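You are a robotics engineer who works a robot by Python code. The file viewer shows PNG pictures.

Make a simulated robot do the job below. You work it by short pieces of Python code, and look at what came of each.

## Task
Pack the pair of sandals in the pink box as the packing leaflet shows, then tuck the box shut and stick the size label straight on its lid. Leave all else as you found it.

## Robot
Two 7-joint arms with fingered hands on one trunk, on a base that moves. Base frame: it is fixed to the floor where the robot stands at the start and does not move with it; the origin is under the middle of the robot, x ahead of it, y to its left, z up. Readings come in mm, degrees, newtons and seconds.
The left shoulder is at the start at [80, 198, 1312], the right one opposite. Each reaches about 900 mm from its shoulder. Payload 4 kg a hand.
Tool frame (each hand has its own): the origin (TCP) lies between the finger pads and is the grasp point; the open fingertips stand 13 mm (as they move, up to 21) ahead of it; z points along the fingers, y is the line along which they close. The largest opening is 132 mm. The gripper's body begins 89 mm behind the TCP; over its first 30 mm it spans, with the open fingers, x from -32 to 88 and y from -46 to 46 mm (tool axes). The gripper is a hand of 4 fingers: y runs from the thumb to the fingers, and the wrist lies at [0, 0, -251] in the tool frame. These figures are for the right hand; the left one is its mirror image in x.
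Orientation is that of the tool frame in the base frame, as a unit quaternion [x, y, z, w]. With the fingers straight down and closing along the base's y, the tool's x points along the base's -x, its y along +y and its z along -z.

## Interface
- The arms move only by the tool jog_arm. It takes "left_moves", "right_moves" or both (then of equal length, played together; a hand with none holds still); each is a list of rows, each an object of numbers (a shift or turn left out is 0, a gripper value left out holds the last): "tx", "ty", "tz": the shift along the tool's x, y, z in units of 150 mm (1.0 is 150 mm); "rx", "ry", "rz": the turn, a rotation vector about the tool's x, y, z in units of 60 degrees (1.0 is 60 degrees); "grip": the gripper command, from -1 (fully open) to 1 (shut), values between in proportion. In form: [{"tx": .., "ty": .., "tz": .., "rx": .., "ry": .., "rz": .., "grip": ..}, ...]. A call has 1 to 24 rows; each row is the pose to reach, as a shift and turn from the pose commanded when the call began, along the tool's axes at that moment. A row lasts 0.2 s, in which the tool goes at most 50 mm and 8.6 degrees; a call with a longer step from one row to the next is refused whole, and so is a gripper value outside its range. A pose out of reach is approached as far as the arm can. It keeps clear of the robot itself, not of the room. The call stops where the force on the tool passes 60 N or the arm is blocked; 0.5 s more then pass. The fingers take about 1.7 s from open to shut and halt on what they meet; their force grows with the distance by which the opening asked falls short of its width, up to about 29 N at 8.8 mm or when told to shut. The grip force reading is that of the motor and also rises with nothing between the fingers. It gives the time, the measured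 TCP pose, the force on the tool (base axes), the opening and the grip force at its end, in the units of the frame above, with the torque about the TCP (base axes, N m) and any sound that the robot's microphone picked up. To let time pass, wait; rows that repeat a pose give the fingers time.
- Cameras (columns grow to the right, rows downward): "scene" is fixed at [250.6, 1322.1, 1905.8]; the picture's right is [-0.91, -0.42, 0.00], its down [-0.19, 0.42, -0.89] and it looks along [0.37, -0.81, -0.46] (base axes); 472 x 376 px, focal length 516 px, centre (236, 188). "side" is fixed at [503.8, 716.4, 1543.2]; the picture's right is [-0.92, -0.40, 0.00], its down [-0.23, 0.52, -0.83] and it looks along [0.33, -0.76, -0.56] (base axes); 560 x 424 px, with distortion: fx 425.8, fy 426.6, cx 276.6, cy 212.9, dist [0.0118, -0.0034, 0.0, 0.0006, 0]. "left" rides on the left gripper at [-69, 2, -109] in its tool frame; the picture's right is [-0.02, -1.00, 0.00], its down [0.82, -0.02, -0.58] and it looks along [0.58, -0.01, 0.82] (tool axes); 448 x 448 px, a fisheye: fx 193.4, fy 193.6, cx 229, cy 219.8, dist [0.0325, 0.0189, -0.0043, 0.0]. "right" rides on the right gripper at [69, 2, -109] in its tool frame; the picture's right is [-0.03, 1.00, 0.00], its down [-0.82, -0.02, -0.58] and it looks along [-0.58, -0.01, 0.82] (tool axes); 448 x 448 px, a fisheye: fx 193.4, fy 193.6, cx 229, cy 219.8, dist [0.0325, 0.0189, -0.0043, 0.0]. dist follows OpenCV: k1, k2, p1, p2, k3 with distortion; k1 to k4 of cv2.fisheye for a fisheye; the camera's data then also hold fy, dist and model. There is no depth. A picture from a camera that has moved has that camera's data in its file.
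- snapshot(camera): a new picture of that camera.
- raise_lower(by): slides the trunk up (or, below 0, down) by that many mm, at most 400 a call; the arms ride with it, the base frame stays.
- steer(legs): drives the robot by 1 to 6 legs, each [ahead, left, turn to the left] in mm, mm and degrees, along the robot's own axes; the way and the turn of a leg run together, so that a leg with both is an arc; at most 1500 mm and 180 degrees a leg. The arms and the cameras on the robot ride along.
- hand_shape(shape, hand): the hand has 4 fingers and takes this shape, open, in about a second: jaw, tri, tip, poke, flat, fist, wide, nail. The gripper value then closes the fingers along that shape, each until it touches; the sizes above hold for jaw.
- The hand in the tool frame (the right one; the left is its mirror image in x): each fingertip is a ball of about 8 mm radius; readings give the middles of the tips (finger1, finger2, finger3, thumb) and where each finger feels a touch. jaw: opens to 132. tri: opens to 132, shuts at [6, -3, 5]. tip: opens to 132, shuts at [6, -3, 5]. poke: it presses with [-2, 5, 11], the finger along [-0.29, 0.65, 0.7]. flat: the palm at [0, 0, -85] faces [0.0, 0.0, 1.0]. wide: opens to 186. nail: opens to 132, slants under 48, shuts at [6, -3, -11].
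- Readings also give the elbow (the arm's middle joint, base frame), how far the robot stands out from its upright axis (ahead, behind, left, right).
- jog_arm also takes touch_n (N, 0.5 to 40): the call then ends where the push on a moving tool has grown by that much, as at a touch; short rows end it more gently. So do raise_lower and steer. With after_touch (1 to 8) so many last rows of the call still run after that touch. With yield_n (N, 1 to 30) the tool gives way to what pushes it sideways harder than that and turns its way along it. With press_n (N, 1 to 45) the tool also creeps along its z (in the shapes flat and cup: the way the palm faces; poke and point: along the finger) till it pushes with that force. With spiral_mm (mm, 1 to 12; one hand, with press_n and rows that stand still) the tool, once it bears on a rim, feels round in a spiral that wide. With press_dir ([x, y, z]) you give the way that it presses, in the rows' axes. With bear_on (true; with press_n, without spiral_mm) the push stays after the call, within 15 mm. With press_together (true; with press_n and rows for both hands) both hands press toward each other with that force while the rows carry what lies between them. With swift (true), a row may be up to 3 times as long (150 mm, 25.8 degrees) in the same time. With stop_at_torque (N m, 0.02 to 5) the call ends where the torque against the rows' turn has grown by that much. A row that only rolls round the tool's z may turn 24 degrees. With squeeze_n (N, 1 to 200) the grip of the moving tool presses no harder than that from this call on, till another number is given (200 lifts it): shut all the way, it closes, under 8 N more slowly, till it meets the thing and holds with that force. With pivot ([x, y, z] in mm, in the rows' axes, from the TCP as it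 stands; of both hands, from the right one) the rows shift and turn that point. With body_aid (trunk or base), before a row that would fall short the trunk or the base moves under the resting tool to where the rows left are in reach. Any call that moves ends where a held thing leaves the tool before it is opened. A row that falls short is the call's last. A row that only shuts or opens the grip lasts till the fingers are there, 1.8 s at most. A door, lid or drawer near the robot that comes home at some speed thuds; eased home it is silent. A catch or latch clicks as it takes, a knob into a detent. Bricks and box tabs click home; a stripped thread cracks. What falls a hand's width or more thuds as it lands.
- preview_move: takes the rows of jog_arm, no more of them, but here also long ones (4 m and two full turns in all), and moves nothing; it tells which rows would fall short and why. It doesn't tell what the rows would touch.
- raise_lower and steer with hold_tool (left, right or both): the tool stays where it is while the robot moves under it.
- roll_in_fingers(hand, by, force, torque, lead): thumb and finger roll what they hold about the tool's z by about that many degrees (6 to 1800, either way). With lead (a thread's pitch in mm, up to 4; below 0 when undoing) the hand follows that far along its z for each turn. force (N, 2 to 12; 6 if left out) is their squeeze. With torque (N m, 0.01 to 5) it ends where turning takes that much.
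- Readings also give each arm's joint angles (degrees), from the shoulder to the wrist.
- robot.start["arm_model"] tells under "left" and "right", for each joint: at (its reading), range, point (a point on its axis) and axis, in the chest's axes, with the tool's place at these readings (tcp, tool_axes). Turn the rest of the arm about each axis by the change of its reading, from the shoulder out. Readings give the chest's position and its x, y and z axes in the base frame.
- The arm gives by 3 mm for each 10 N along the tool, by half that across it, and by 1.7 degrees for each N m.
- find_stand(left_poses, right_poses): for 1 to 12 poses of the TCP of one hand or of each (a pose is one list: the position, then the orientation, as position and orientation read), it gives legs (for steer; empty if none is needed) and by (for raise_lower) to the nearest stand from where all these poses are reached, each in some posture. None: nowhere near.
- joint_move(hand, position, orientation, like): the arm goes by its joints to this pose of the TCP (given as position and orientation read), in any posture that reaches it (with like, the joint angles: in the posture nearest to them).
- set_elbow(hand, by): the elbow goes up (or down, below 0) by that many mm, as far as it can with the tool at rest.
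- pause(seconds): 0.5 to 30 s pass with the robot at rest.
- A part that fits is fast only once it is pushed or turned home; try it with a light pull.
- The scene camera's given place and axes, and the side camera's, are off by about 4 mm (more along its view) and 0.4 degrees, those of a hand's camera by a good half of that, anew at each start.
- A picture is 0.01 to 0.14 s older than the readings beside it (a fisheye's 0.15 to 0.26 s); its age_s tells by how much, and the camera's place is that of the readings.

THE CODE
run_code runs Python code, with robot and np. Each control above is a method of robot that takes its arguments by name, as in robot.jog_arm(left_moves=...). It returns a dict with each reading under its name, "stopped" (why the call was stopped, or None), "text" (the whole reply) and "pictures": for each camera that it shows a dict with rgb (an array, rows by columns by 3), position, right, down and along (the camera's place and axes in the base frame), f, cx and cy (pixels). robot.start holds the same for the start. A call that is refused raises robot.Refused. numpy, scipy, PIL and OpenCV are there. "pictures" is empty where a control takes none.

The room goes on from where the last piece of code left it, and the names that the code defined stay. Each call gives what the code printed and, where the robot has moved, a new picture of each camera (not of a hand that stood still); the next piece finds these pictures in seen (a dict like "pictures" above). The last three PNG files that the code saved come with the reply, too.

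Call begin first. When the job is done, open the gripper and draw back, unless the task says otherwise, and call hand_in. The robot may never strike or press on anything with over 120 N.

Request:
begin()

```text
The code runs in /workdir/runs/start0.
t: 0.0
left_position: [484.2, 324.6, 1022.4]
left_orientation: [-0.001, 1.0, 0.0, 0.001]
left_ft_force: [0.8, 0.1, 1.0]
left_moment: [0.0, -0.01, 0.0]
left_opening: 132.1
left_grip_force: 0.2
left_shape: jaw
left_fingertips: [[-17.6, 73.6, 5.6], [18.2, 73.4, 4.3], [18.2, -74.0, 4.8], [-18.2, -74.4, 4.6]]
left_joint angles: [17.3, -13.1, 95.5, 35.8, 74.2, -163.9, 146.9]
left_elbow: [209.4, 236.7, 1164.5]
right_position: [538.0, -153.0, 1021.7]
right_orientation: [-0.001, 1.0, 0.0, 0.001]
right_ft_force: [0.0, -0.6, 0.4]
right_moment: [0.0, 0.01, -0.01]
right_opening: 132.1
right_grip_force: 0.0
right_shape: jaw
right_fingertips: [[17.6, 73.8, 4.3], [-18.0, 74.6, 4.8], [-18.0, -74.5, 6.0], [17.9, -74.0, 5.4]]
right_joint angles: [-5.8, 0.3, 83.7, 34.2, 105.7, 164.0, 21.5]
right_elbow: [252.7, -177.7, 1160.6]
trunk travel left (down, up): [-722.0, 118.0]
robot x, y, heading: [3.6, -1.9, -0.0]
stands out: [596.0, 275.0, 406.0, 275.0]
chest position: [2.1, 0.1, 1312.2]
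chest axes: [[1.0, 0.0, -0.0023], [0.0, 1.0, -0.0004], [0.0023, 0.0004, 1.0]]
at 0 s; pictures: scene, right, left, side
```

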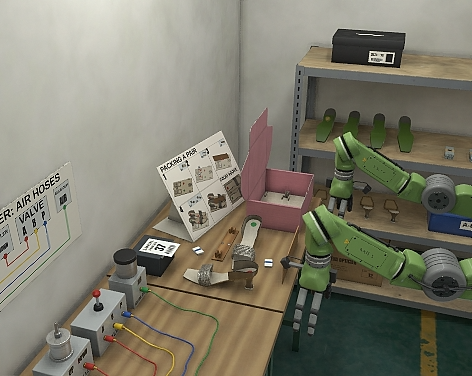

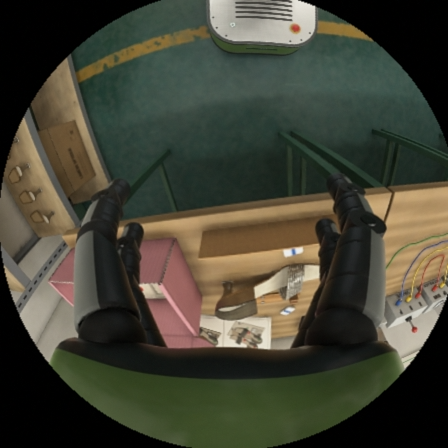

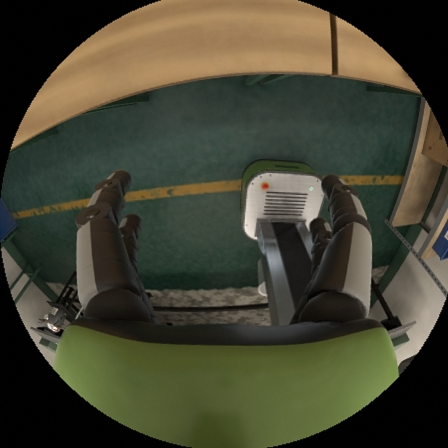

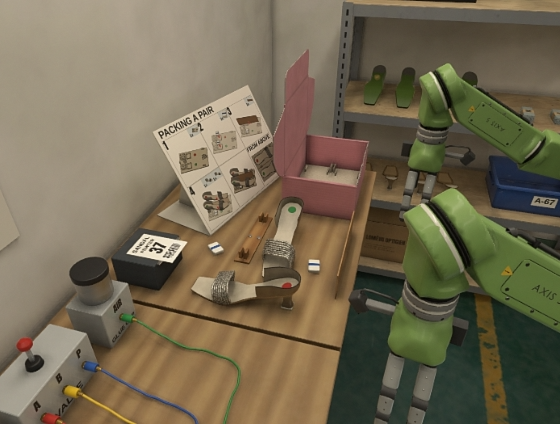

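```python
import numpy as np, cv2
from PIL import Image
from scipy.spatial.transform import Rotation as Rot
np.set_printoptions(precision=2,suppress=True)
S=robot.start
print(S.keys())
for k,v in S['pictures'].items():
    print(k,{a:b for a,b in v.items() if a!='rgb'})
print(S['arm_model'])
def crop(p,name,box=None,s=3):
    im=Image.fromarray(p['rgb'] if isinstance(p,dict) else p)
    if box: im=im.crop(box)
    im=im.resize((int(im.width*s),int(im.height*s)),Image.LANCZOS)
    im.save(name)
crop(S['pictures']['side'],'a.png',(100,40,390,340),4)
crop(S['pictures']['scene'],'b.png',(120,100,330,310),5)
crop(S['pictures']['right'],'c.png',(40,180,360,370),4)
```

```text
dict_keys(['stopped', 'text', 't', 'left_position', 'left_orientation', 'left_ft_force', 'left_moment', 'left_opening', 'left_grip_force', 'left_shape', 'left_fingertips', 'left_joint angles', 'left_elbow', 'right_position', 'right_orientation', 'right_ft_force', 'right_moment', 'right_opening', 'right_grip_force', 'right_shape', 'right_fingertips', 'right_joint angles', 'right_elbow', 'trunk travel left (down, up)', 'robot x, y, heading', 'stands out', 'chest position', 'chest axes', 'pictures', 'arm_model'])
scene {'position': array([ 250.6, 1322.1, 1905.8]), 'right': array([-0.91, -0.42,  0.  ]), 'down': array([-0.19,  0.42, -0.89]), 'along': array([ 0.37, -0.81, -0.46]), 'f': 516.5, 'cx': 236.0, 'cy': 188.0, 'age_s': 0.116}
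right {'position': array([ 469.2, -148.7, 1130.8]), 'right': array([0.02, 1.  , 0.  ]), 'down': array([ 0.82, -0.02,  0.58]), 'along': array([ 0.58, -0.01, -0.82]), 'f': 193.4, 'cx': 229.0, 'cy': 219.8, 'fy': 193.6, 'dist': array([ 0.03,  0.02, -0.  ,  0.  ]), 'model': 'fisheye', 'age_s': 0.174}
left {'position': array([ 550.7,  324.1, 1131.6]), 'right': array([ 0.02, -1.  , -0.  ]), 'down': array([-0.82, -0.02,  0.58]), 'along': array([-0.58, -0.01, -0.82]), 'f': 193.4, 'cx': 229.0, 'cy': 219.8, 'fy': 193.6, 'dist': array([ 0.03,  0.02, -0.  ,  0.  ]), 'model': 'fisheye', 'age_s': 0.218}
side {'position': array([ 503.8,  716.4, 1543.2]), 'right': array([-0.92, -0.4 ,  0.  ]), 'down': array([-0.23,  0.52, -0.83]), 'along': array([ 0.33, -0.76, -0.56]), 'f': 425.8, 'cx': 276.6, 'cy': 212.9, 'fy': 426.6, 'dist': array([ 0.01, -0.  ,  0.  ,  0.  ,  0.  ]), 'model': 'radial', 'age_s': 0.076}
{'left': {'at': [17.34, -13.07, 95.52, 35.81, 74.24, -163.95, 146.89], 'range': [[-107.0, 107.0], [-66.0, 124.0], [-26.0, 95.0], [2.0, 147.0], [-164.0, 164.0], [-164.0, 164.0], [-172.0, 172.0]], 'point': [[76.7, 196.9, 100.5], [76.9, 197.0, 0.4], [41.1, 185.7, -163.3], [204.5, 236.7, -149.2], [302.8, 267.4, -134.4], [477.0, 321.8, -35.7], [477.4, 322.0, -105.7]], 'axis': [[-0.0023, -0.0004, 1.0], [0.298, -0.9546, 0.0003], [0.298, -0.9546, 0.0003], [0.298, -0.9546, 0.0003], [-0.8396, -0.2623, -0.4757], [-0.7283, -0.4736, 0.4952], [-0.0057, -0.0017, 1.0]], 'slides': [False, False, False, False, False, False, False], 'tcp': [478.5, 322.3, -287.1], 'tool_axes': [[-1.0, 0.0004, -0.0057], [0.0004, 1.0, 0.0017], [0.0057, 0.0017, -1.0]]}, 'right': {'at': [-5.76, 0.28, 83.72, 34.17, 105.73, 163.97, 21.49], 'range': [[-107.0, 107.0], [-66.0, 124.0], [-26.0, 95.0], [2.0, 147.0], [-164.0, 164.0], [-164.0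, 164.0], [-172.0, 172.0]], 'point': [[76.7, -198.1, 100.3], [76.9, -198.1, 0.2], [78.1, -197.9, -167.7], [248.0, -180.8, -149.0], [350.6, -170.5, -134.4], [532.3, -152.2, -36.0], [532.6, -152.1, -106.0]], 'axis': [[0.0023, 0.0004, -1.0], [0.1003, -0.995, -0.0002], [0.1003, -0.995, -0.0002], [0.1003, -0.995, -0.0002], [0.876, 0.0882, 0.4742], [0.8078, 0.3175, -0.4966], [0.0042, 0.0007, -1.0]], 'slides': [False, False, False, False, False, False, False], 'tcp': [533.4, -152.0, -287.4], 'tool_axes': [[-1.0, 0.0001, -0.0042], [0.0001, 1.0, 0.0007], [0.0042, 0.0007, -1.0]]}}
at 0 s; pictures: a.png, b.png, c.png
```

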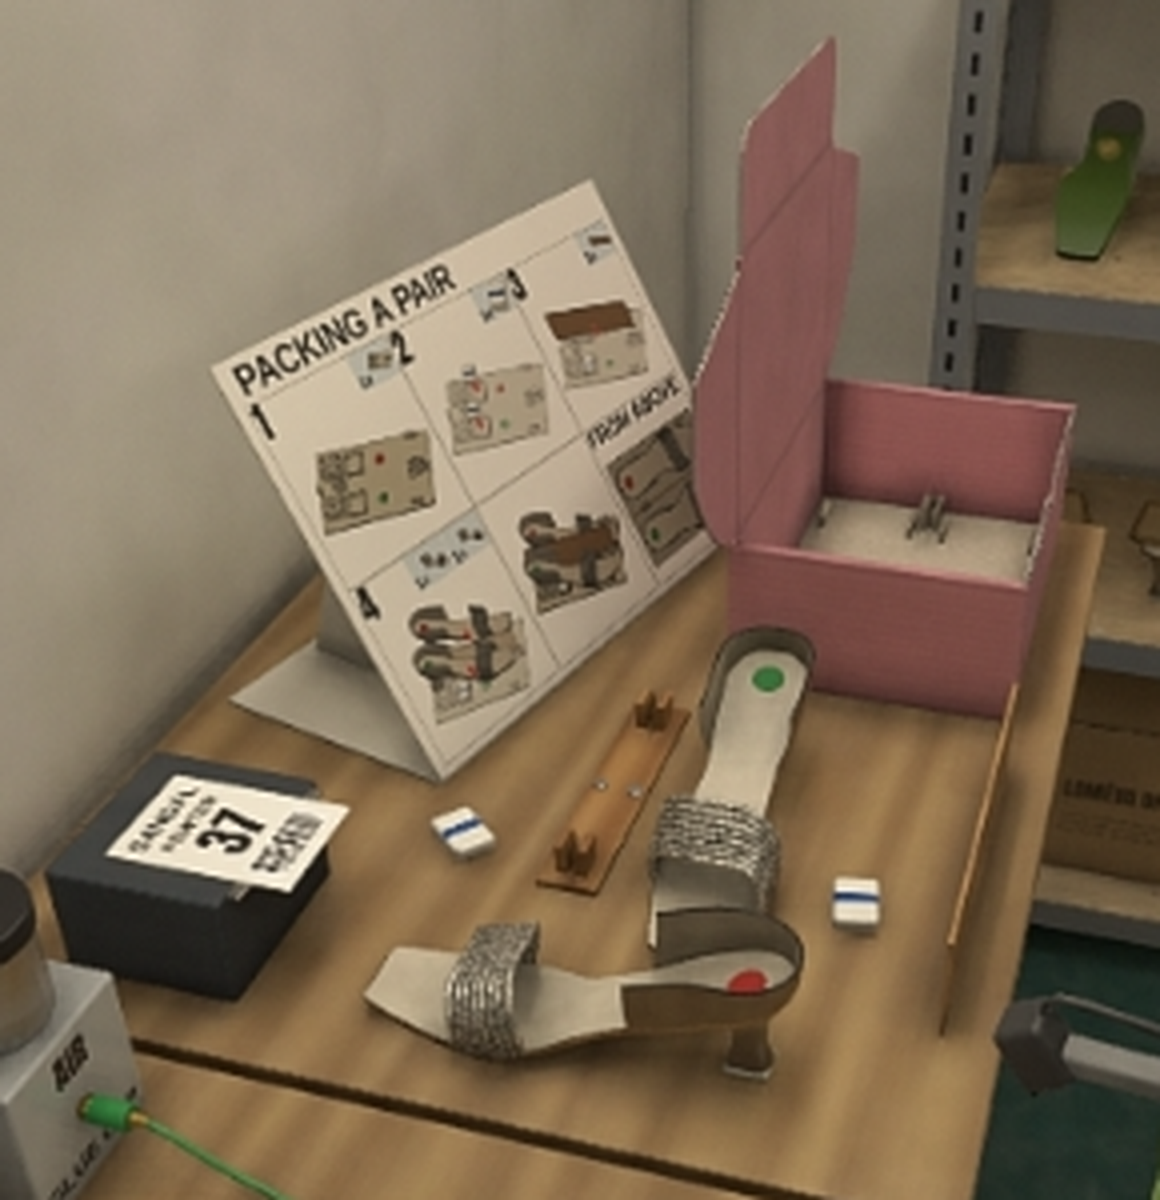

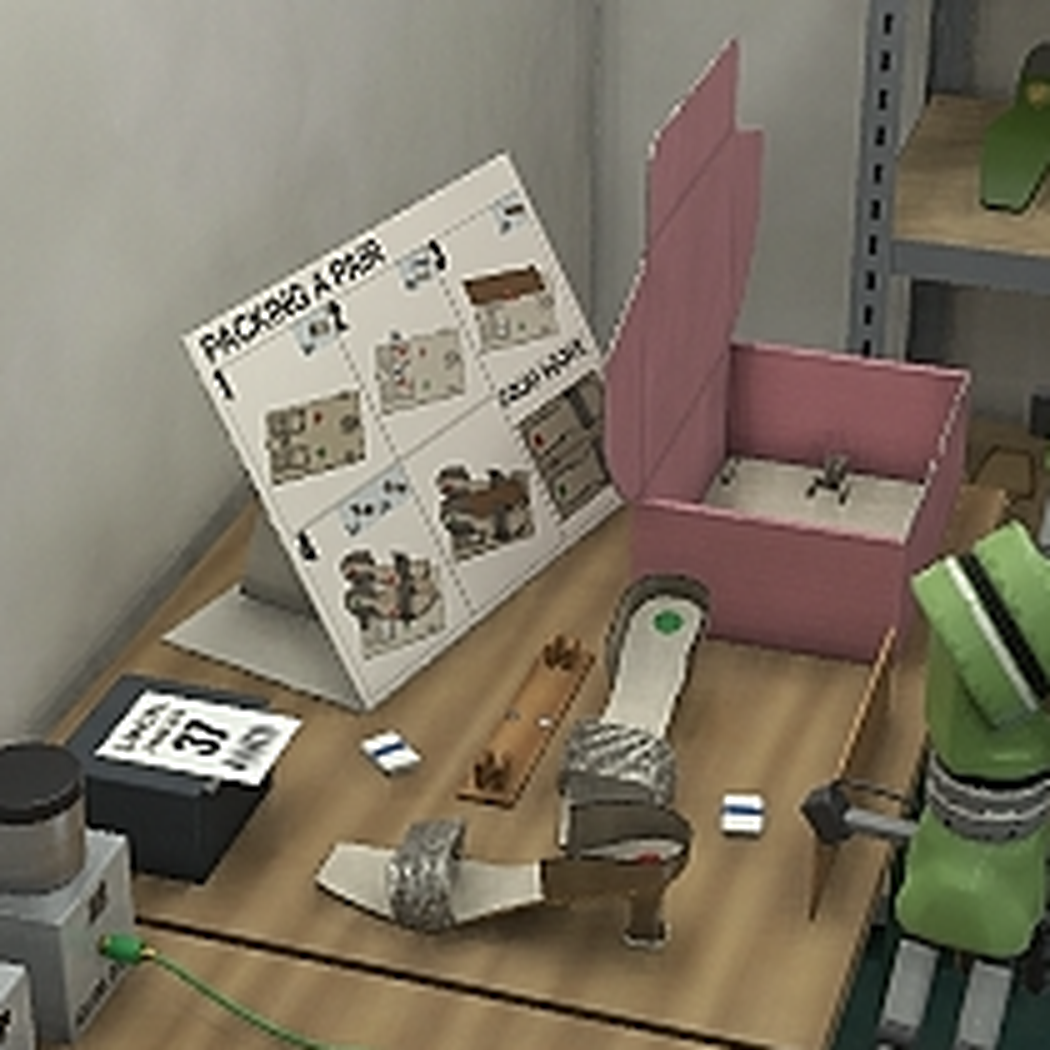

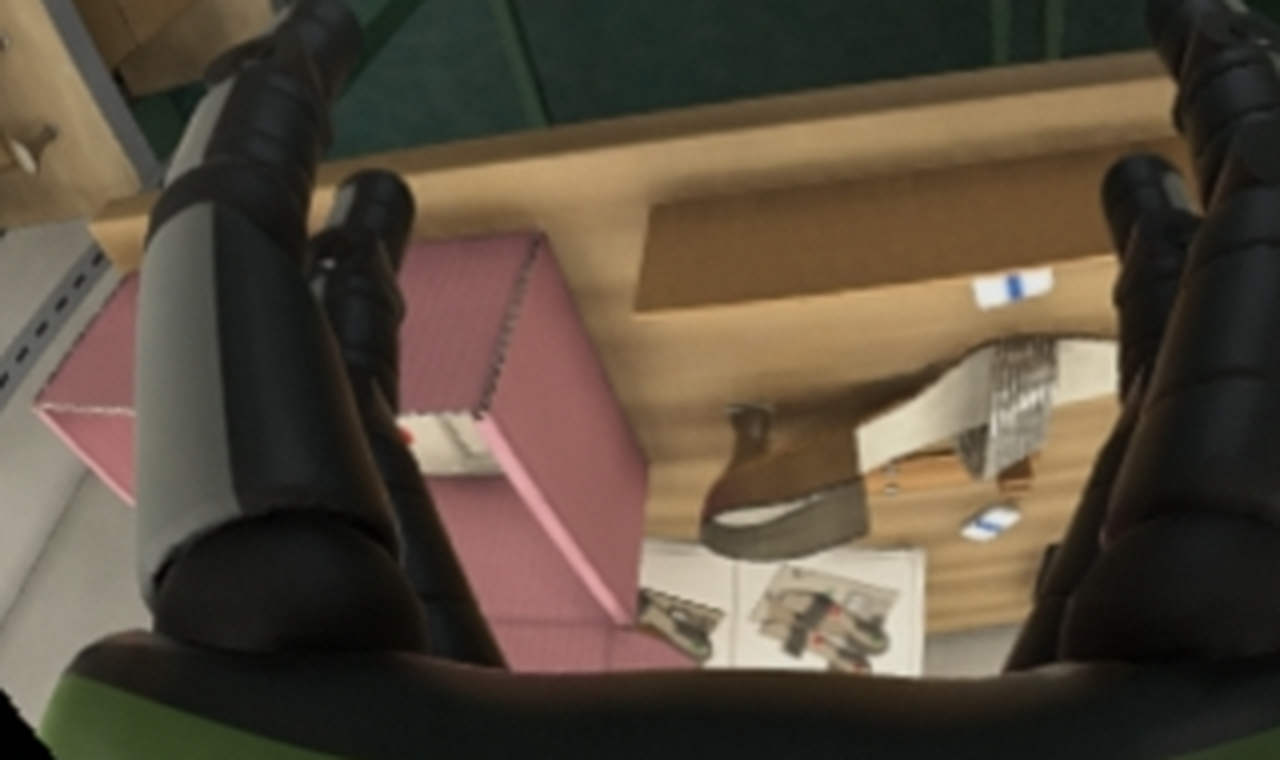

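```python
def camR(p): 
    M=np.array([p['right'],p['down'],p['along']],float).T
    u,s,vt=np.linalg.svd(M); return u@vt
def camK(p): return np.array([[p['f'],0,p['cx']],[0,p.get('fy',p['f']),p['cy']],[0,0,1.]])
def ray(p,uv):
    uv=np.array(uv,float).reshape(1,1,2)
    m=p.get('model')
    if m=='fisheye':
        x=(uv[0,0,0]-p['cx'])/p['f']; y=(uv[0,0,1]-p['cy'])/p['fy']; td=np.hypot(x,y); k=p['dist']; t=td
        for _ in range(30): t=td/(1+k[0]*t**2+k[1]*t**4+k[2]*t**6+k[3]*t**8)
        d=np.array([np.sin(t)*x/max(td,1e-9),np.sin(t)*y/max(td,1e-9),np.cos(t)])
    elif m=='radial':
        n=cv2.undistortPoints(uv,camK(p),np.array(p['dist']))[0,0]; d=np.array([n[0],n[1],1])
    else: d=np.array([(uv[0,0,0]-p['cx'])/p['f'],(uv[0,0,1]-p['cy'])/p['f'],1])
    d=camR(p)@d
    return np.array(p['position'],float),d/np.linalg.norm(d)
def proj(p,X):
    X=np.array(X,float); sh=X.shape; X=X.reshape(-1,3)
    c=(X-p['position'])@camR(p); m=p.get('model')
    if m=='fisheye':
        r=np.hypot(c[:,0],c[:,1]); t=np.arctan2(r,c[:,2]); k=p['dist']
        td=t*(1+k[0]*t**2+k[1]*t**4+k[2]*t**6+k[3]*t**8); r=np.maximum(r,1e-9)
        o=np.stack([p['cx']+p['f']*td*c[:,0]/r,p['cy']+p['fy']*td*c[:,1]/r],1)
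    else:
        x=c[:,0]/c[:,2];y=c[:,1]/c[:,2]
        if m=='radial':
            k1,k2,p1,p2,k3=p['dist'];r2=x*x+y*y;g=1+k1*r2+k2*r2**2+k3*r2**3
            x,y=x*g+2*p1*x*y+p2*(r2+2*x*x),y*g+p1*(r2+2*y*y)+2*p2*x*y
        o=np.stack([p['cx']+p['f']*x,p['cy']+p.get('fy',p['f'])*y],1)
    return o.reshape(sh[:-1]+(2,))
def tri(obs):
    A=np.zeros((3,3));b=np.zeros(3);rs=[ray(p,uv) for p,uv in obs]
    for o,d in rs:
        M=np.eye(3)-np.outer(d,d);A+=M;b+=M@o
    X=np.linalg.solve(A,b)
    return X,np.array([np.linalg.norm(np.cross(X-o,d)) for o,d in rs])
def onz(p,uv,z):
    o,d=ray(p,uv); return o+d*(z-o[2])/d[2]
def unc(uv,box,s): return ((uv[0]+.5)/s+box[0]-.5,(uv[1]+.5)/s+box[1]-.5)
P0=S['pictures']
a=lambda u,v:(P0['side'],unc((u,v),(100,40),4))
b=lambda u,v:(P0['scene'],unc((u,v),(120,100),5))
c=lambda u,v:(P0['right'],unc((u,v),(40,180),4))
for n,o in dict(boxFLtop=[a(1030,588),b(903,547),c(482,415)],boxFLbot=[a(1003,715),c(540,232)],boxFRtop=[a(1075,405),b(968,372),c(37,405)],boxBLtop=[a(735,543),b(637,498),c(628,620)],
  pad1=[a(856,900),b(742,811),c(1015,287)],pad2=[a(463,829),b(390,750),c(992,521)],divtopR=[a(1016,685),b(892,628),c(636,310)],divtopL=[a(951,943),b(820,833)],
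  lidtop=[a(833,37),b(735,38)],leafTL=[a(212,368),b(181,335)],leafTR=[a(591,180),b(505,152)],leafBL=[a(443,779),b(364,708),c(922,548)],green=[a(767,679),b(666,622)],label=[a(350,806),b(300,717)]).items():
    print(n,*tri(o))
```

```text
boxFLtop [ 705.27 -259.93  968.46] [ 9.16 14.13  5.74]
boxFLbot [ 703.02 -258.89  858.67] [2.48 2.48]
boxFRtop [ 749.15 -561.94  964.98] [11.16 15.93  7.82]
boxBLtop [ 907.38 -236.36  970.34] [ 9.64 16.53  8.56]
pad1 [738.04 -28.83 872.96] [ 8.78 15.05  6.38]
pad2 [988.65   7.08 871.07] [ 8.27 17.14  9.39]
divtopR [ 692.43 -203.21  930.1 ] [ 7.11 16.97  9.99]
divtopL [ 630.55  158.02 1025.41] [0.98 0.98]
lidtop [ 994.89 -640.91 1206.  ] [9.09 9.09]
leafTL [1282.28 -188.41 1057.76] [9.74 9.74]
leafTR [1313.44 -831.31  990.97] [3.57 3.57]
leafBL [1033.39  -38.69  866.13] [10.21 18.23  8.92]
green [ 697.95  225.03 1188.12] [3.89 3.89]
label [1004.1    98.45  955.05] [12.86 12.86]
at 0 s; pictures: none, as the robot has not moved
```

```python
last=dict(robot.start)
LOG=[]
def upd(r):
    global last
    for k,v in r.items():
        if k!='pictures': last[k]=v
    return r
def pose(h): return np.array(last[h+'_position'],float),Rot.from_quat(last[h+'_orientation'])
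def Rax(z,y=None,x=None):
    z=np.array(z,float);z/=np.linalg.norm(z)
    if y is not None:
        y=np.array(y,float);y-=z*(y@z);y/=np.linalg.norm(y);x=np.cross(y,z)
    else:
        x=np.array(x,float);x-=z*(x@z);x/=np.linalg.norm(x);y=np.cross(z,x)
    return Rot.from_matrix(np.array([x,y,z]).T)
RD=Rax([0,0,-1],[0,1,0])
def Rz(a): return Rot.from_euler('z',a,degrees=True)
def Ry(a): return Rot.from_euler('y',a,degrees=True)
def Rx(a): return Rot.from_euler('x',a,degrees=True)
def row(p0,R0,p,R,grip=None):
    t=R0.inv().apply(np.array(p,float)-p0)/150; r=(R0.inv()*R).as_rotvec(degrees=True)/60
    d=dict(tx=float(t[0]),ty=float(t[1]),tz=float(t[2]),rx=float(r[0]),ry=float(r[1]),rz=float(r[2]))
    if grip is not None: d['grip']=float(grip)
    return d
def interp(p0,R0,p,R,step=30,ang=7):
    rv=(R0.inv()*R).as_rotvec(); p=np.array(p,float)
    n=max(1,int(np.ceil(np.linalg.norm(p-p0)/step)),int(np.ceil(np.degrees(np.linalg.norm(rv))/ang)))
    return [(p0+(p-p0)*i/n,R0*Rot.from_rotvec(rv*i/n)) for i in range(1,n+1)]
def brief(r,h):
    p,R=pose(h);M=R.as_matrix()
    print(h,'t',r.get('t'),'p',p,'z',M[:,2],'y',M[:,1],'F',np.array(r[h+'_ft_force']),'M',np.array(r[h+'_moment']),'open',r[h+'_opening'],'gf',r[h+'_grip_force'],'STOP:' if r['stopped'] else '',r['stopped'] or '')
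    ex=[l for l in r['text'].split('\n') if not any(l.startswith(k) for k in('t:','left_','right_','trunk travel','robot x','stands out','chest ','at '))  or 'touch' in l.split(':')[0]]
    if ex: print('   ',ex)
def move(h,p=None,R=None,step=30,ang=7,grip=None,q=False,**kw):
    p0,R0=pose(h)
    if p is None:p=p0
    if R is None:R=R0
    path=interp(p0,R0,p,R,step,ang)
    return follow(h,path,grip,q,**kw)
def follow(h,path,grip=None,q=False,**kw):
    while path:
        p0,R0=pose(h)
        ch,path=path[:24],path[24:]
        r=upd(robot.jog_arm(**{h+'_moves':[row(p0,R0,a,b,grip) for a,b in ch]},**kw))
        if r['stopped']: break
    if not q or r['stopped']: brief(r,h)
    return r
def prev(h,p,R=None):
    p0,R0=pose(h)
    if R is None:R=R0
    n=8; rv=(R0.inv()*R).as_rotvec(); p=np.array(p,float)
    rows=[row(p0,R0,p0+(p-p0)*i/n,R0*Rot.from_rotvec(rv*i/n)) for i in range(1,n+1)]
    r=robot.preview_move(**{h+'_moves':rows}); print(r['text']); return r
def snap(c):
    r=robot.snapshot(camera=c); return r['pictures'][c]
r=upd(robot.raise_lower(by=100)); print(r['text'])
prev('right',[700,-120,1150])
prev('left',[484,324,1122],Rz(-170)*RD)
prev('left',[484,324,1122],Rz(170)*RD)
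```

```text
t: 1.7
left_position: [482.6, 322.3, 1121.0]
left_orientation: [-0.001, 1.0, 0.0, 0.0]
left_ft_force: [-0.5, -0.2, 0.2]
left_moment: [0.03, -0.01, 0.0]
left_opening: 132.1
left_grip_force: 0.0
left_shape: jaw
left_fingertips: [[-17.6, 73.6, 5.6], [18.2, 73.4, 4.3], [18.2, -74.0, 4.8], [-18.2, -74.4, 4.6]]
left_joint angles: [17.3, -13.1, 96.5, 34.6, 73.7, -163.4, 146.4]
left_elbow: [207.6, 236.6, 1262.8]
right_position: [539.0, -151.2, 1121.6]
right_orientation: [-0.001, 1.0, 0.0, 0.0]
right_ft_force: [0.8, -1.0, -0.8]
right_moment: [0.0, -0.05, -0.01]
right_opening: 132.1
right_grip_force: 0.1
right_shape: jaw
right_fingertips: [[17.6, 73.8, 4.3], [-18.0, 74.6, 4.8], [-18.0, -74.5, 6.0], [17.9, -74.0, 5.4]]
right_joint angles: [-5.7, 0.5, 84.1, 33.7, 105.0, 164.7, 20.8]
right_elbow: [251.1, -180.5, 1263.3]
trunk travel left (down, up): [-822.0, 18.0]
robot x, y, heading: [3.6, -1.9, -0.0]
stands out: [596.0, 275.0, 406.0, 275.0]
chest position: [2.9, 0.1, 1408.2]
chest axes: [[1.0, 0.0, -0.0024], [0.0, 1.0, -0.0004], [0.0024, 0.0004, 1.0]]
every row is in reach
right fingertips at the last pose, as now bent (base frame): [[680.0, -47.0, 1146.0], [716.0, -47.0, 1146.0], [716.0, -195.0, 1146.0], [680.0, -195.0, 1146.0]]
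every row is in reach
left fingertips at the last pose, as now bent (base frame): [[478.0, 248.0, 1119.0], [514.0, 255.0, 1119.0], [489.0, 400.0, 1119.0], [453.0, 394.0, 1119.0]]
left hand would fall short: row 2, 3, 4, 5, 6, 7, 8 (row 2: joint 3, 7 at its end (1 is at the shoulder); short by 2.0 mm and 14.0 degrees; another posture of the arm reaches the last pose; with body_aid the robot looks for a place from which the rows are in reach)
left fingertips at the last pose, as now bent (base frame): [[453.0, 255.0, 1119.0], [488.0, 248.0, 1119.0], [514.0, 394.0, 1119.0], [479.0, 400.0, 1119.0]]
at 2 s; pictures: scene, right, left, side
```

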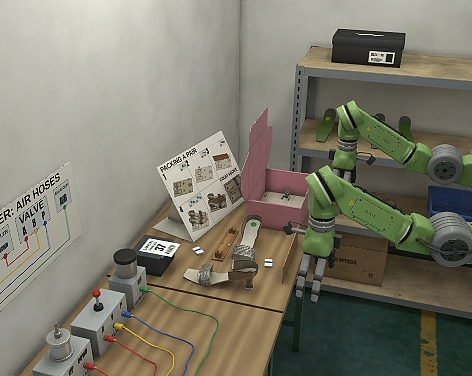

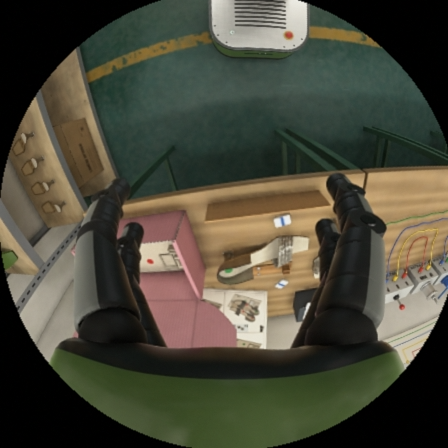

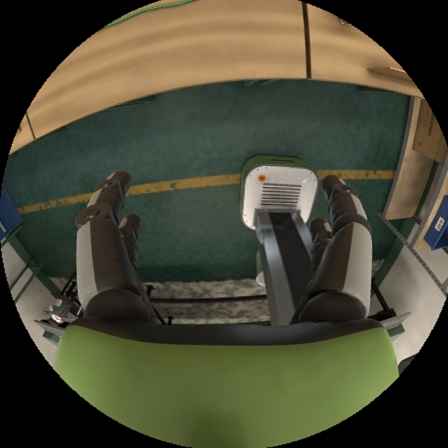

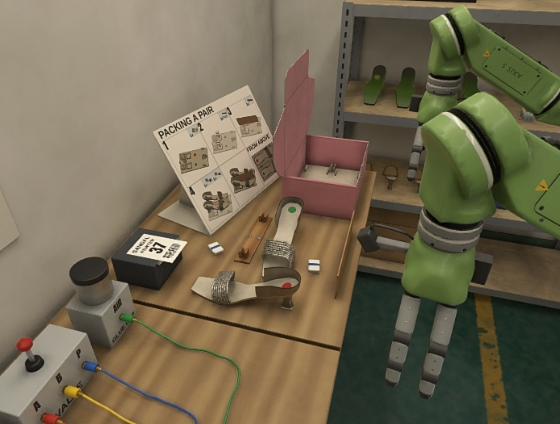

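```python
move('left',[484,324,1130],Rz(-90)*RD,q=True)
move('left',[484,324,1130],Rz(-172)*RD)
r=upd(robot.steer(legs=[[220,-60,0]])); print(r['text'])
```

```text
left t 6.1 p [ 485.1  325.6 1125.3] z [ 0.01  0.   -1.  ] y [ 0.96 -0.26  0.01] F [-0.4  0.1 -0.7] M [-0.02 -0.01 -0.02] open 132.1 gf 0.0  
    ['left hand out of reach, approached as far as the arm can: row 9 (row 9: joint 3, 6 at its end (1 is at the shoulder); short by 3.0 mm and 7.0 degrees)', "left joints allow a turn about the tool's z of: [210.0, -130.0]"]
t: 8.7
left_position: [707.3, 264.1, 1125.1]
left_orientation: [0.795, 0.607, 0.003, 0.002]
left_ft_force: [-0.1, 0.0, -0.4]
left_moment: [0.0, -0.04, -0.02]
left_opening: 132.1
left_grip_force: 0.0
left_shape: jaw
left_fingertips: [[-17.6, 73.6, 5.6], [18.2, 73.4, 4.3], [18.2, -74.0, 4.8], [-18.2, -74.4, 4.6]]
left_joint angles: [17.5, -12.3, 96.1, 35.2, 75.5, -165.1, 42.7]
left_elbow: [429.1, 178.0, 1263.0]
right_position: [759.2, -212.0, 1121.5]
right_orientation: [-0.001, 1.0, 0.0, 0.0]
right_ft_force: [-0.5, -0.9, 0.1]
right_moment: [0.03, -0.03, 0.03]
right_opening: 132.1
right_grip_force: 0.2
right_shape: jaw
right_fingertips: [[17.6, 73.8, 4.3], [-18.0, 74.6, 4.8], [-18.0, -74.5, 6.0], [17.9, -74.0, 5.4]]
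right_joint angles: [-5.7, 0.4, 84.4, 33.5, 105.0, 164.8, 20.7]
right_elbow: [471.8, -241.8, 1263.0]
trunk travel left (down, up): [-819.0, 21.0]
robot x, y, heading: [220.6, -59.7, 0.0]
stands out: [597.0, 275.0, 382.0, 275.0]
chest position: [224.0, -60.3, 1409.7]
chest axes: [[1.0, 0.0005, -0.0035], [-0.0005, 1.0, -0.0002], [0.0035, 0.0002, 1.0]]
at 9 s; pictures: scene, right, left, side
```

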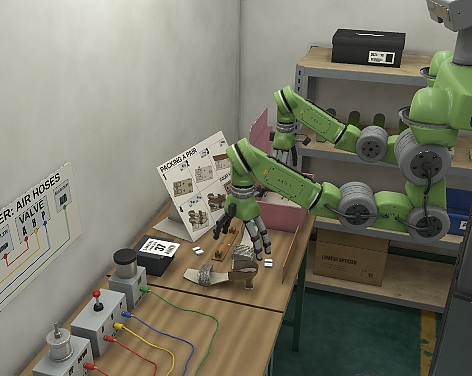

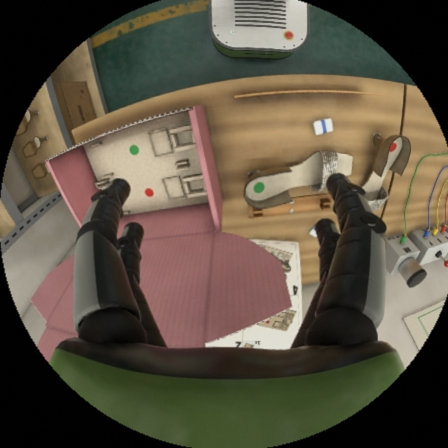

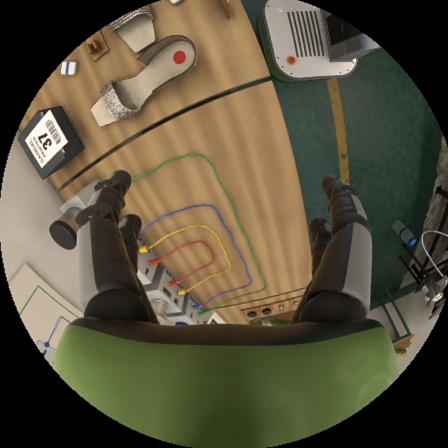

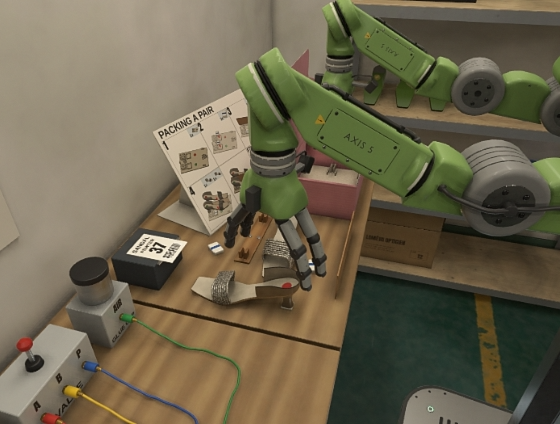

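```python
def plane(p,O,U,V,ur,vr,s=2.0,grid=50,lab=True):
    # image right = U, image down = V ; ur, vr ranges in mm
    O,U,V=[np.array(t,float) for t in(O,U,V)]
    us=np.arange(ur[0],ur[1],1/s)+.5/s;vs=np.arange(vr[0],vr[1],1/s)+.5/s
    X=O+us[None,:,None]*U+vs[:,None,None]*V
    uv=proj(p,X).astype(np.float32)
    im=cv2.remap(p['rgb'],uv[...,0],uv[...,1],cv2.INTER_CUBIC)
    return im
def top(p,z,xr,yr,s=2.0,grid=50,name=None):
    # up = +x, right = -y
    im=plane(p,[0,0,z],[0,-1,0],[-1,0,0],(-yr[1],-yr[0]),(-xr[1],-xr[0]),s).copy()
    if grid:
        ov=im.copy()
        for x in range(int(np.ceil(xr[0]/grid))*grid,xr[1],grid):
            v=int((xr[1]-x)*s);cv2.line(ov,(0,v),(im.shape[1],v),(0,255,255),1);cv2.putText(im,str(x),(2,v-2),0,.45,(255,255,0),1);cv2.putText(ov,str(x),(2,v-2),0,.45,(255,255,0),1)
        for y in range(int(np.ceil(yr[0]/grid))*grid,yr[1],grid):
            u=int((yr[1]-y)*s);cv2.line(ov,(u,0),(u,im.shape[0]),(0,255,255),1);cv2.putText(im,str(y),(u+2,12),0,.45,(255,255,0),1);cv2.putText(ov,str(y),(u+2,12),0,.45,(255,255,0),1)
        im=cv2.addWeighted(im,.7,ov,.3,0)
    if name: Image.fromarray(im).save(name)
    return im
def look(p,X,fov=60,n=900,up=(0,0,1),name=None):
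    o=np.array(p['position']);d=np.array(X,float)-o;D=np.linalg.norm(d);d/=D
    U=np.cross(d,up);U/=np.linalg.norm(U);V=np.cross(d,U);h=D*np.tan(np.radians(fov/2))
    im=plane(p,X,U,V,(-h,h),(-h,h),n/(2*h))
    if name: Image.fromarray(im).save(name)
    return im
def follow(h,path,grip=None,q=False,**kw):
    while path:
        p0,R0=pose(h)
        ch,path=path[:24],path[24:]
        r=upd(robot.jog_arm(**{h+'_moves':[row(p0,R0,a,b,grip) for a,b in ch]},**kw))
        if r['stopped'] or 'out of reach' in r['text']: q=False;break
    if not q: brief(r,h)
    return r
V={}
V['r1']=seen['right'];V['l1']=seen['left']
top(V['r1'],860,(600,1150),(-620,250),1.5,name='a.png')
move('right',[800,-400,1100],Rz(8)*RD)
V['r2']=snap('right')
top(V['r2'],865,(660,1000),(-620,-200),2.5,name='b.png')
```

```text
right t 10.7 p [ 799.  -403.5 1100.4] z [-0.    0.01 -1.  ] y [-0.14  0.99  0.01] F [0.8 0.5 0.4] M [ 0.03  0.02 -0.01] open 132.1 gf 0.1  
    ["right joints allow a turn about the tool's z of: [180.0, -190.0]"]
at 11 s; pictures: scene, right, side, a.png, b.png
```

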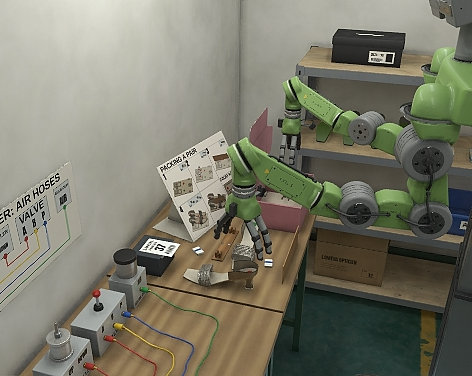

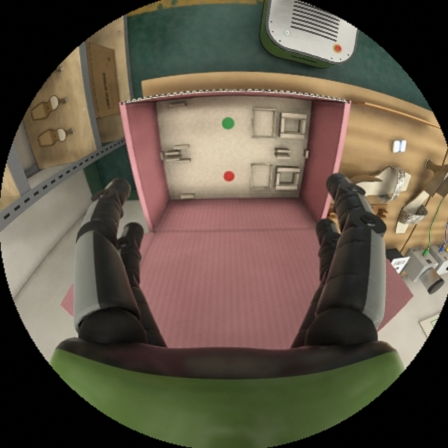

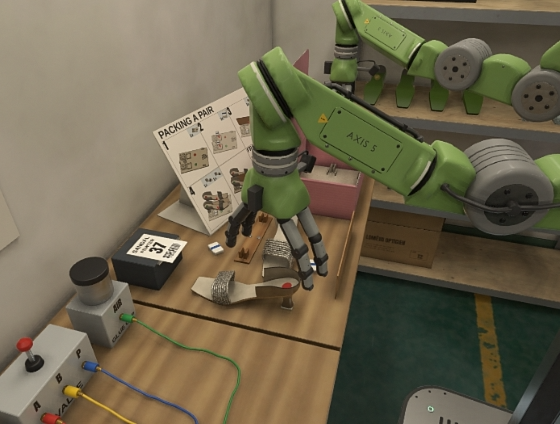

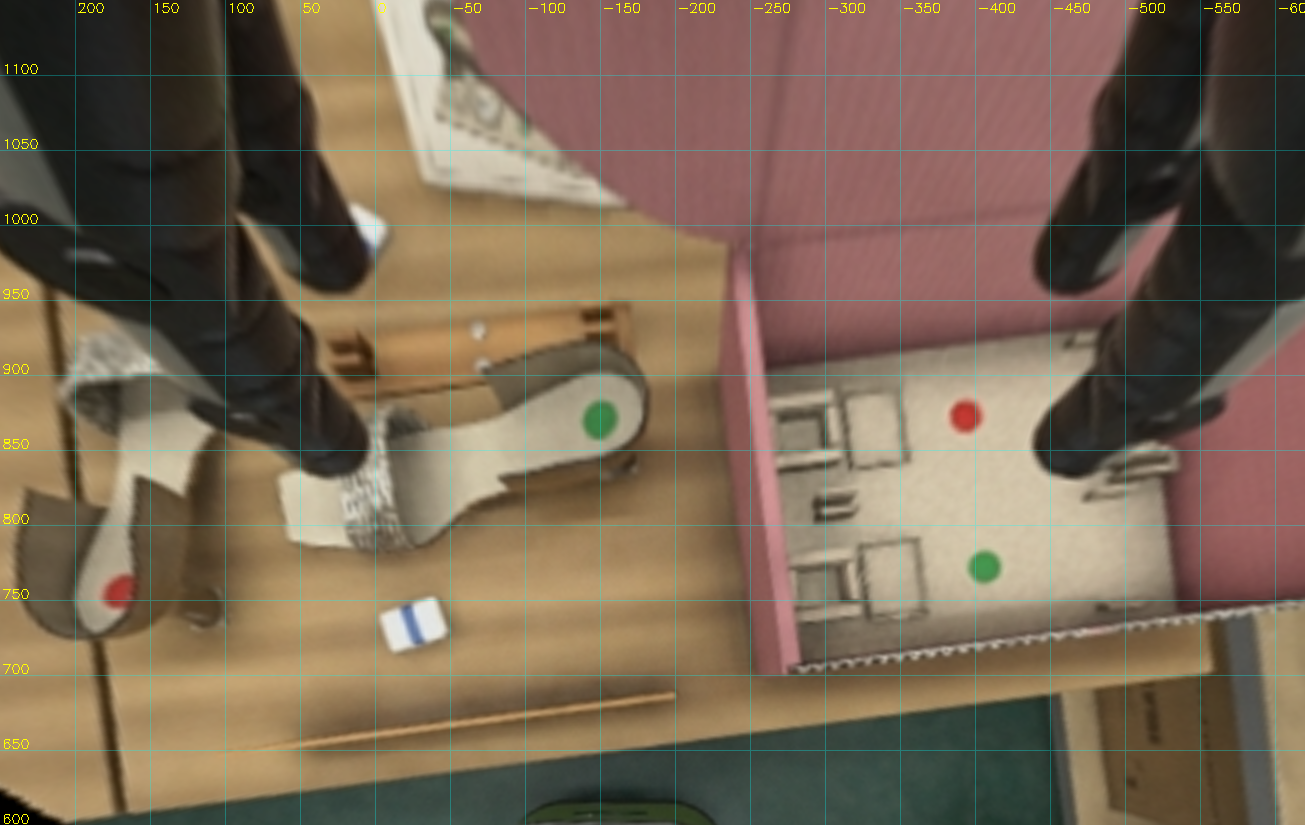

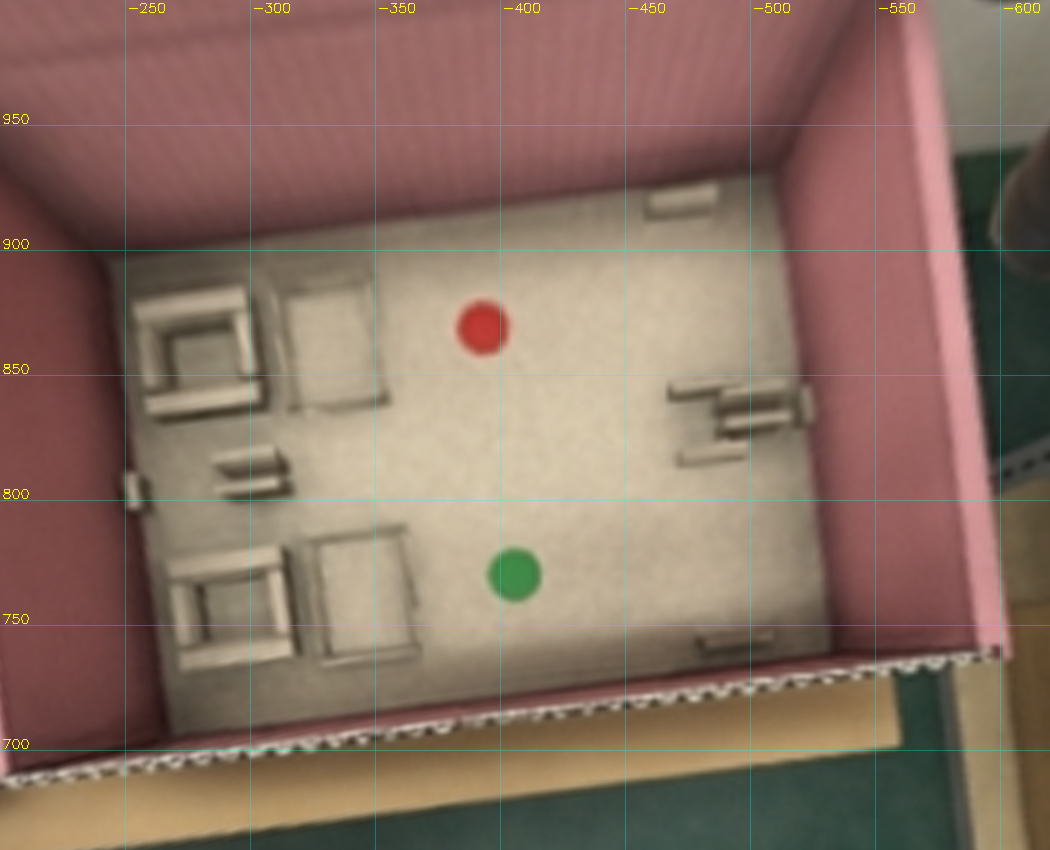

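```python
move('left',[780,150,1080],Rz(-180)*RD)
V['l2']=snap('left')
move('left',[880,50,1070],Rz(-200)*RD)
V['l3']=snap('left')
top(V['l2'],860,(600,1200),(-250,300),1.6,name='a.png')
look(V['l3'],[1090,-170,970],60,name='b.png')
```

```text
left t 14.0 p [ 780.   151.7 1079.4] z [-0.  0. -1.] y [ 0. -1. -0.] F [-0.6  0.1  0.3] M [0.02 0.   0.  ] open 132.1 gf 0.1  
    ["left joints allow a turn about the tool's z of: [150.0, -220.0]"]
left t 15.6 p [ 879.8   49.  1070.2] z [ 0. -0. -1.] y [-0.34 -0.94  0.  ] F [ 0.7 -0.3  0.1] M [-0.03  0.   -0.01] open 132.1 gf 0.1  
    ["left joints allow a turn about the tool's z of: [120.0, -230.0]"]
at 16 s; pictures: scene, left, side, a.png, b.png
```

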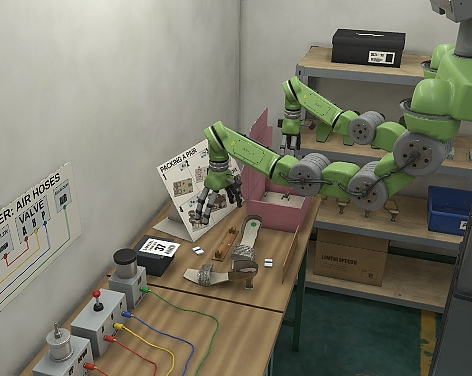

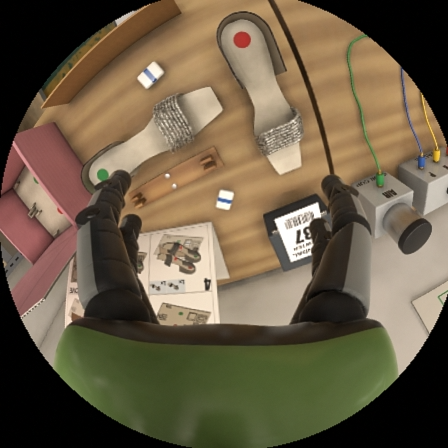

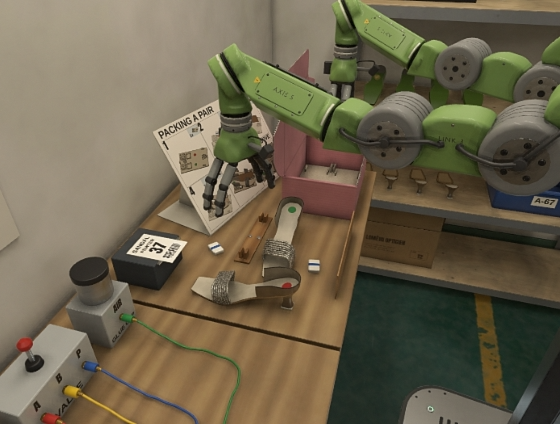

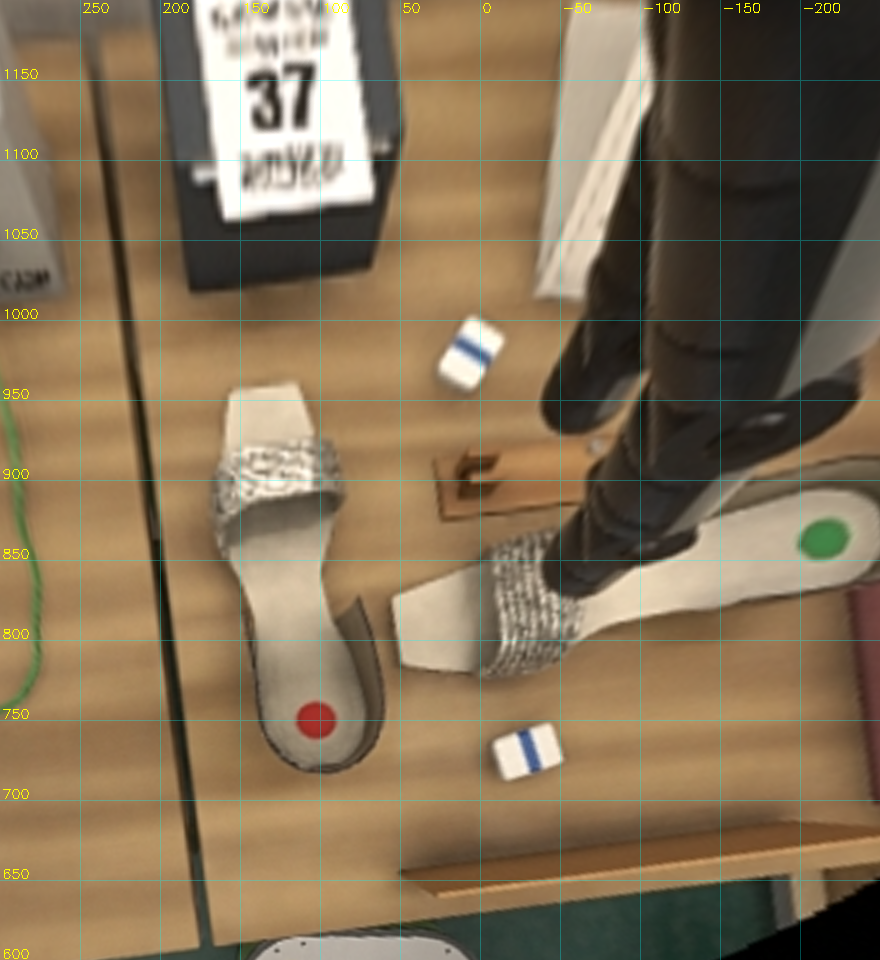

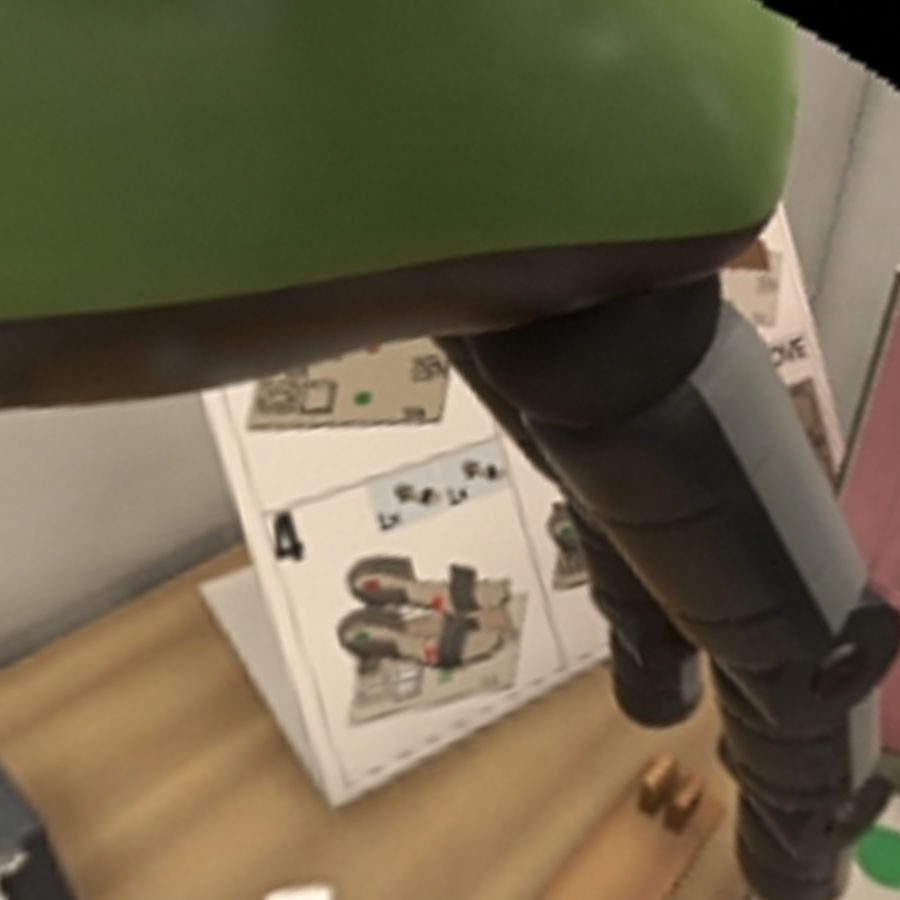

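```python
Rl=Rax([0.62,-0.5,-0.6],x=[0.3,-0.25,0.7])
print(Rl.as_matrix())
prev('left',[860,10,1090],Rl)
move('left',[860,10,1090],Rl)
V['l4']=snap('left')
look(V['l4'],[1060,-220,1000],70,1100,name='b.png')
```

```text
[[ 0.46 -0.63  0.62]
 [-0.38 -0.78 -0.5 ]
 [ 0.8  -0.01 -0.6 ]]
every row is in reach
left fingertips at the last pose, as now bent (base frame): [[808.0, -43.0, 1072.0], [825.0, -56.0, 1101.0], [918.0, 58.0, 1102.0], [901.0, 72.0, 1073.0]]
left t 17.8 p [ 860.8   10.3 1090.9] z [ 0.62 -0.5  -0.6 ] y [-0.63 -0.77 -0.  ] F [-0.2 -0.7 -0.6] M [ 0.    0.   -0.02] open 132.1 gf 0.0  
    ["left joints allow a turn about the tool's z of: [70.0, -290.0]"]
at 18 s; pictures: scene, left, side, b.png
```

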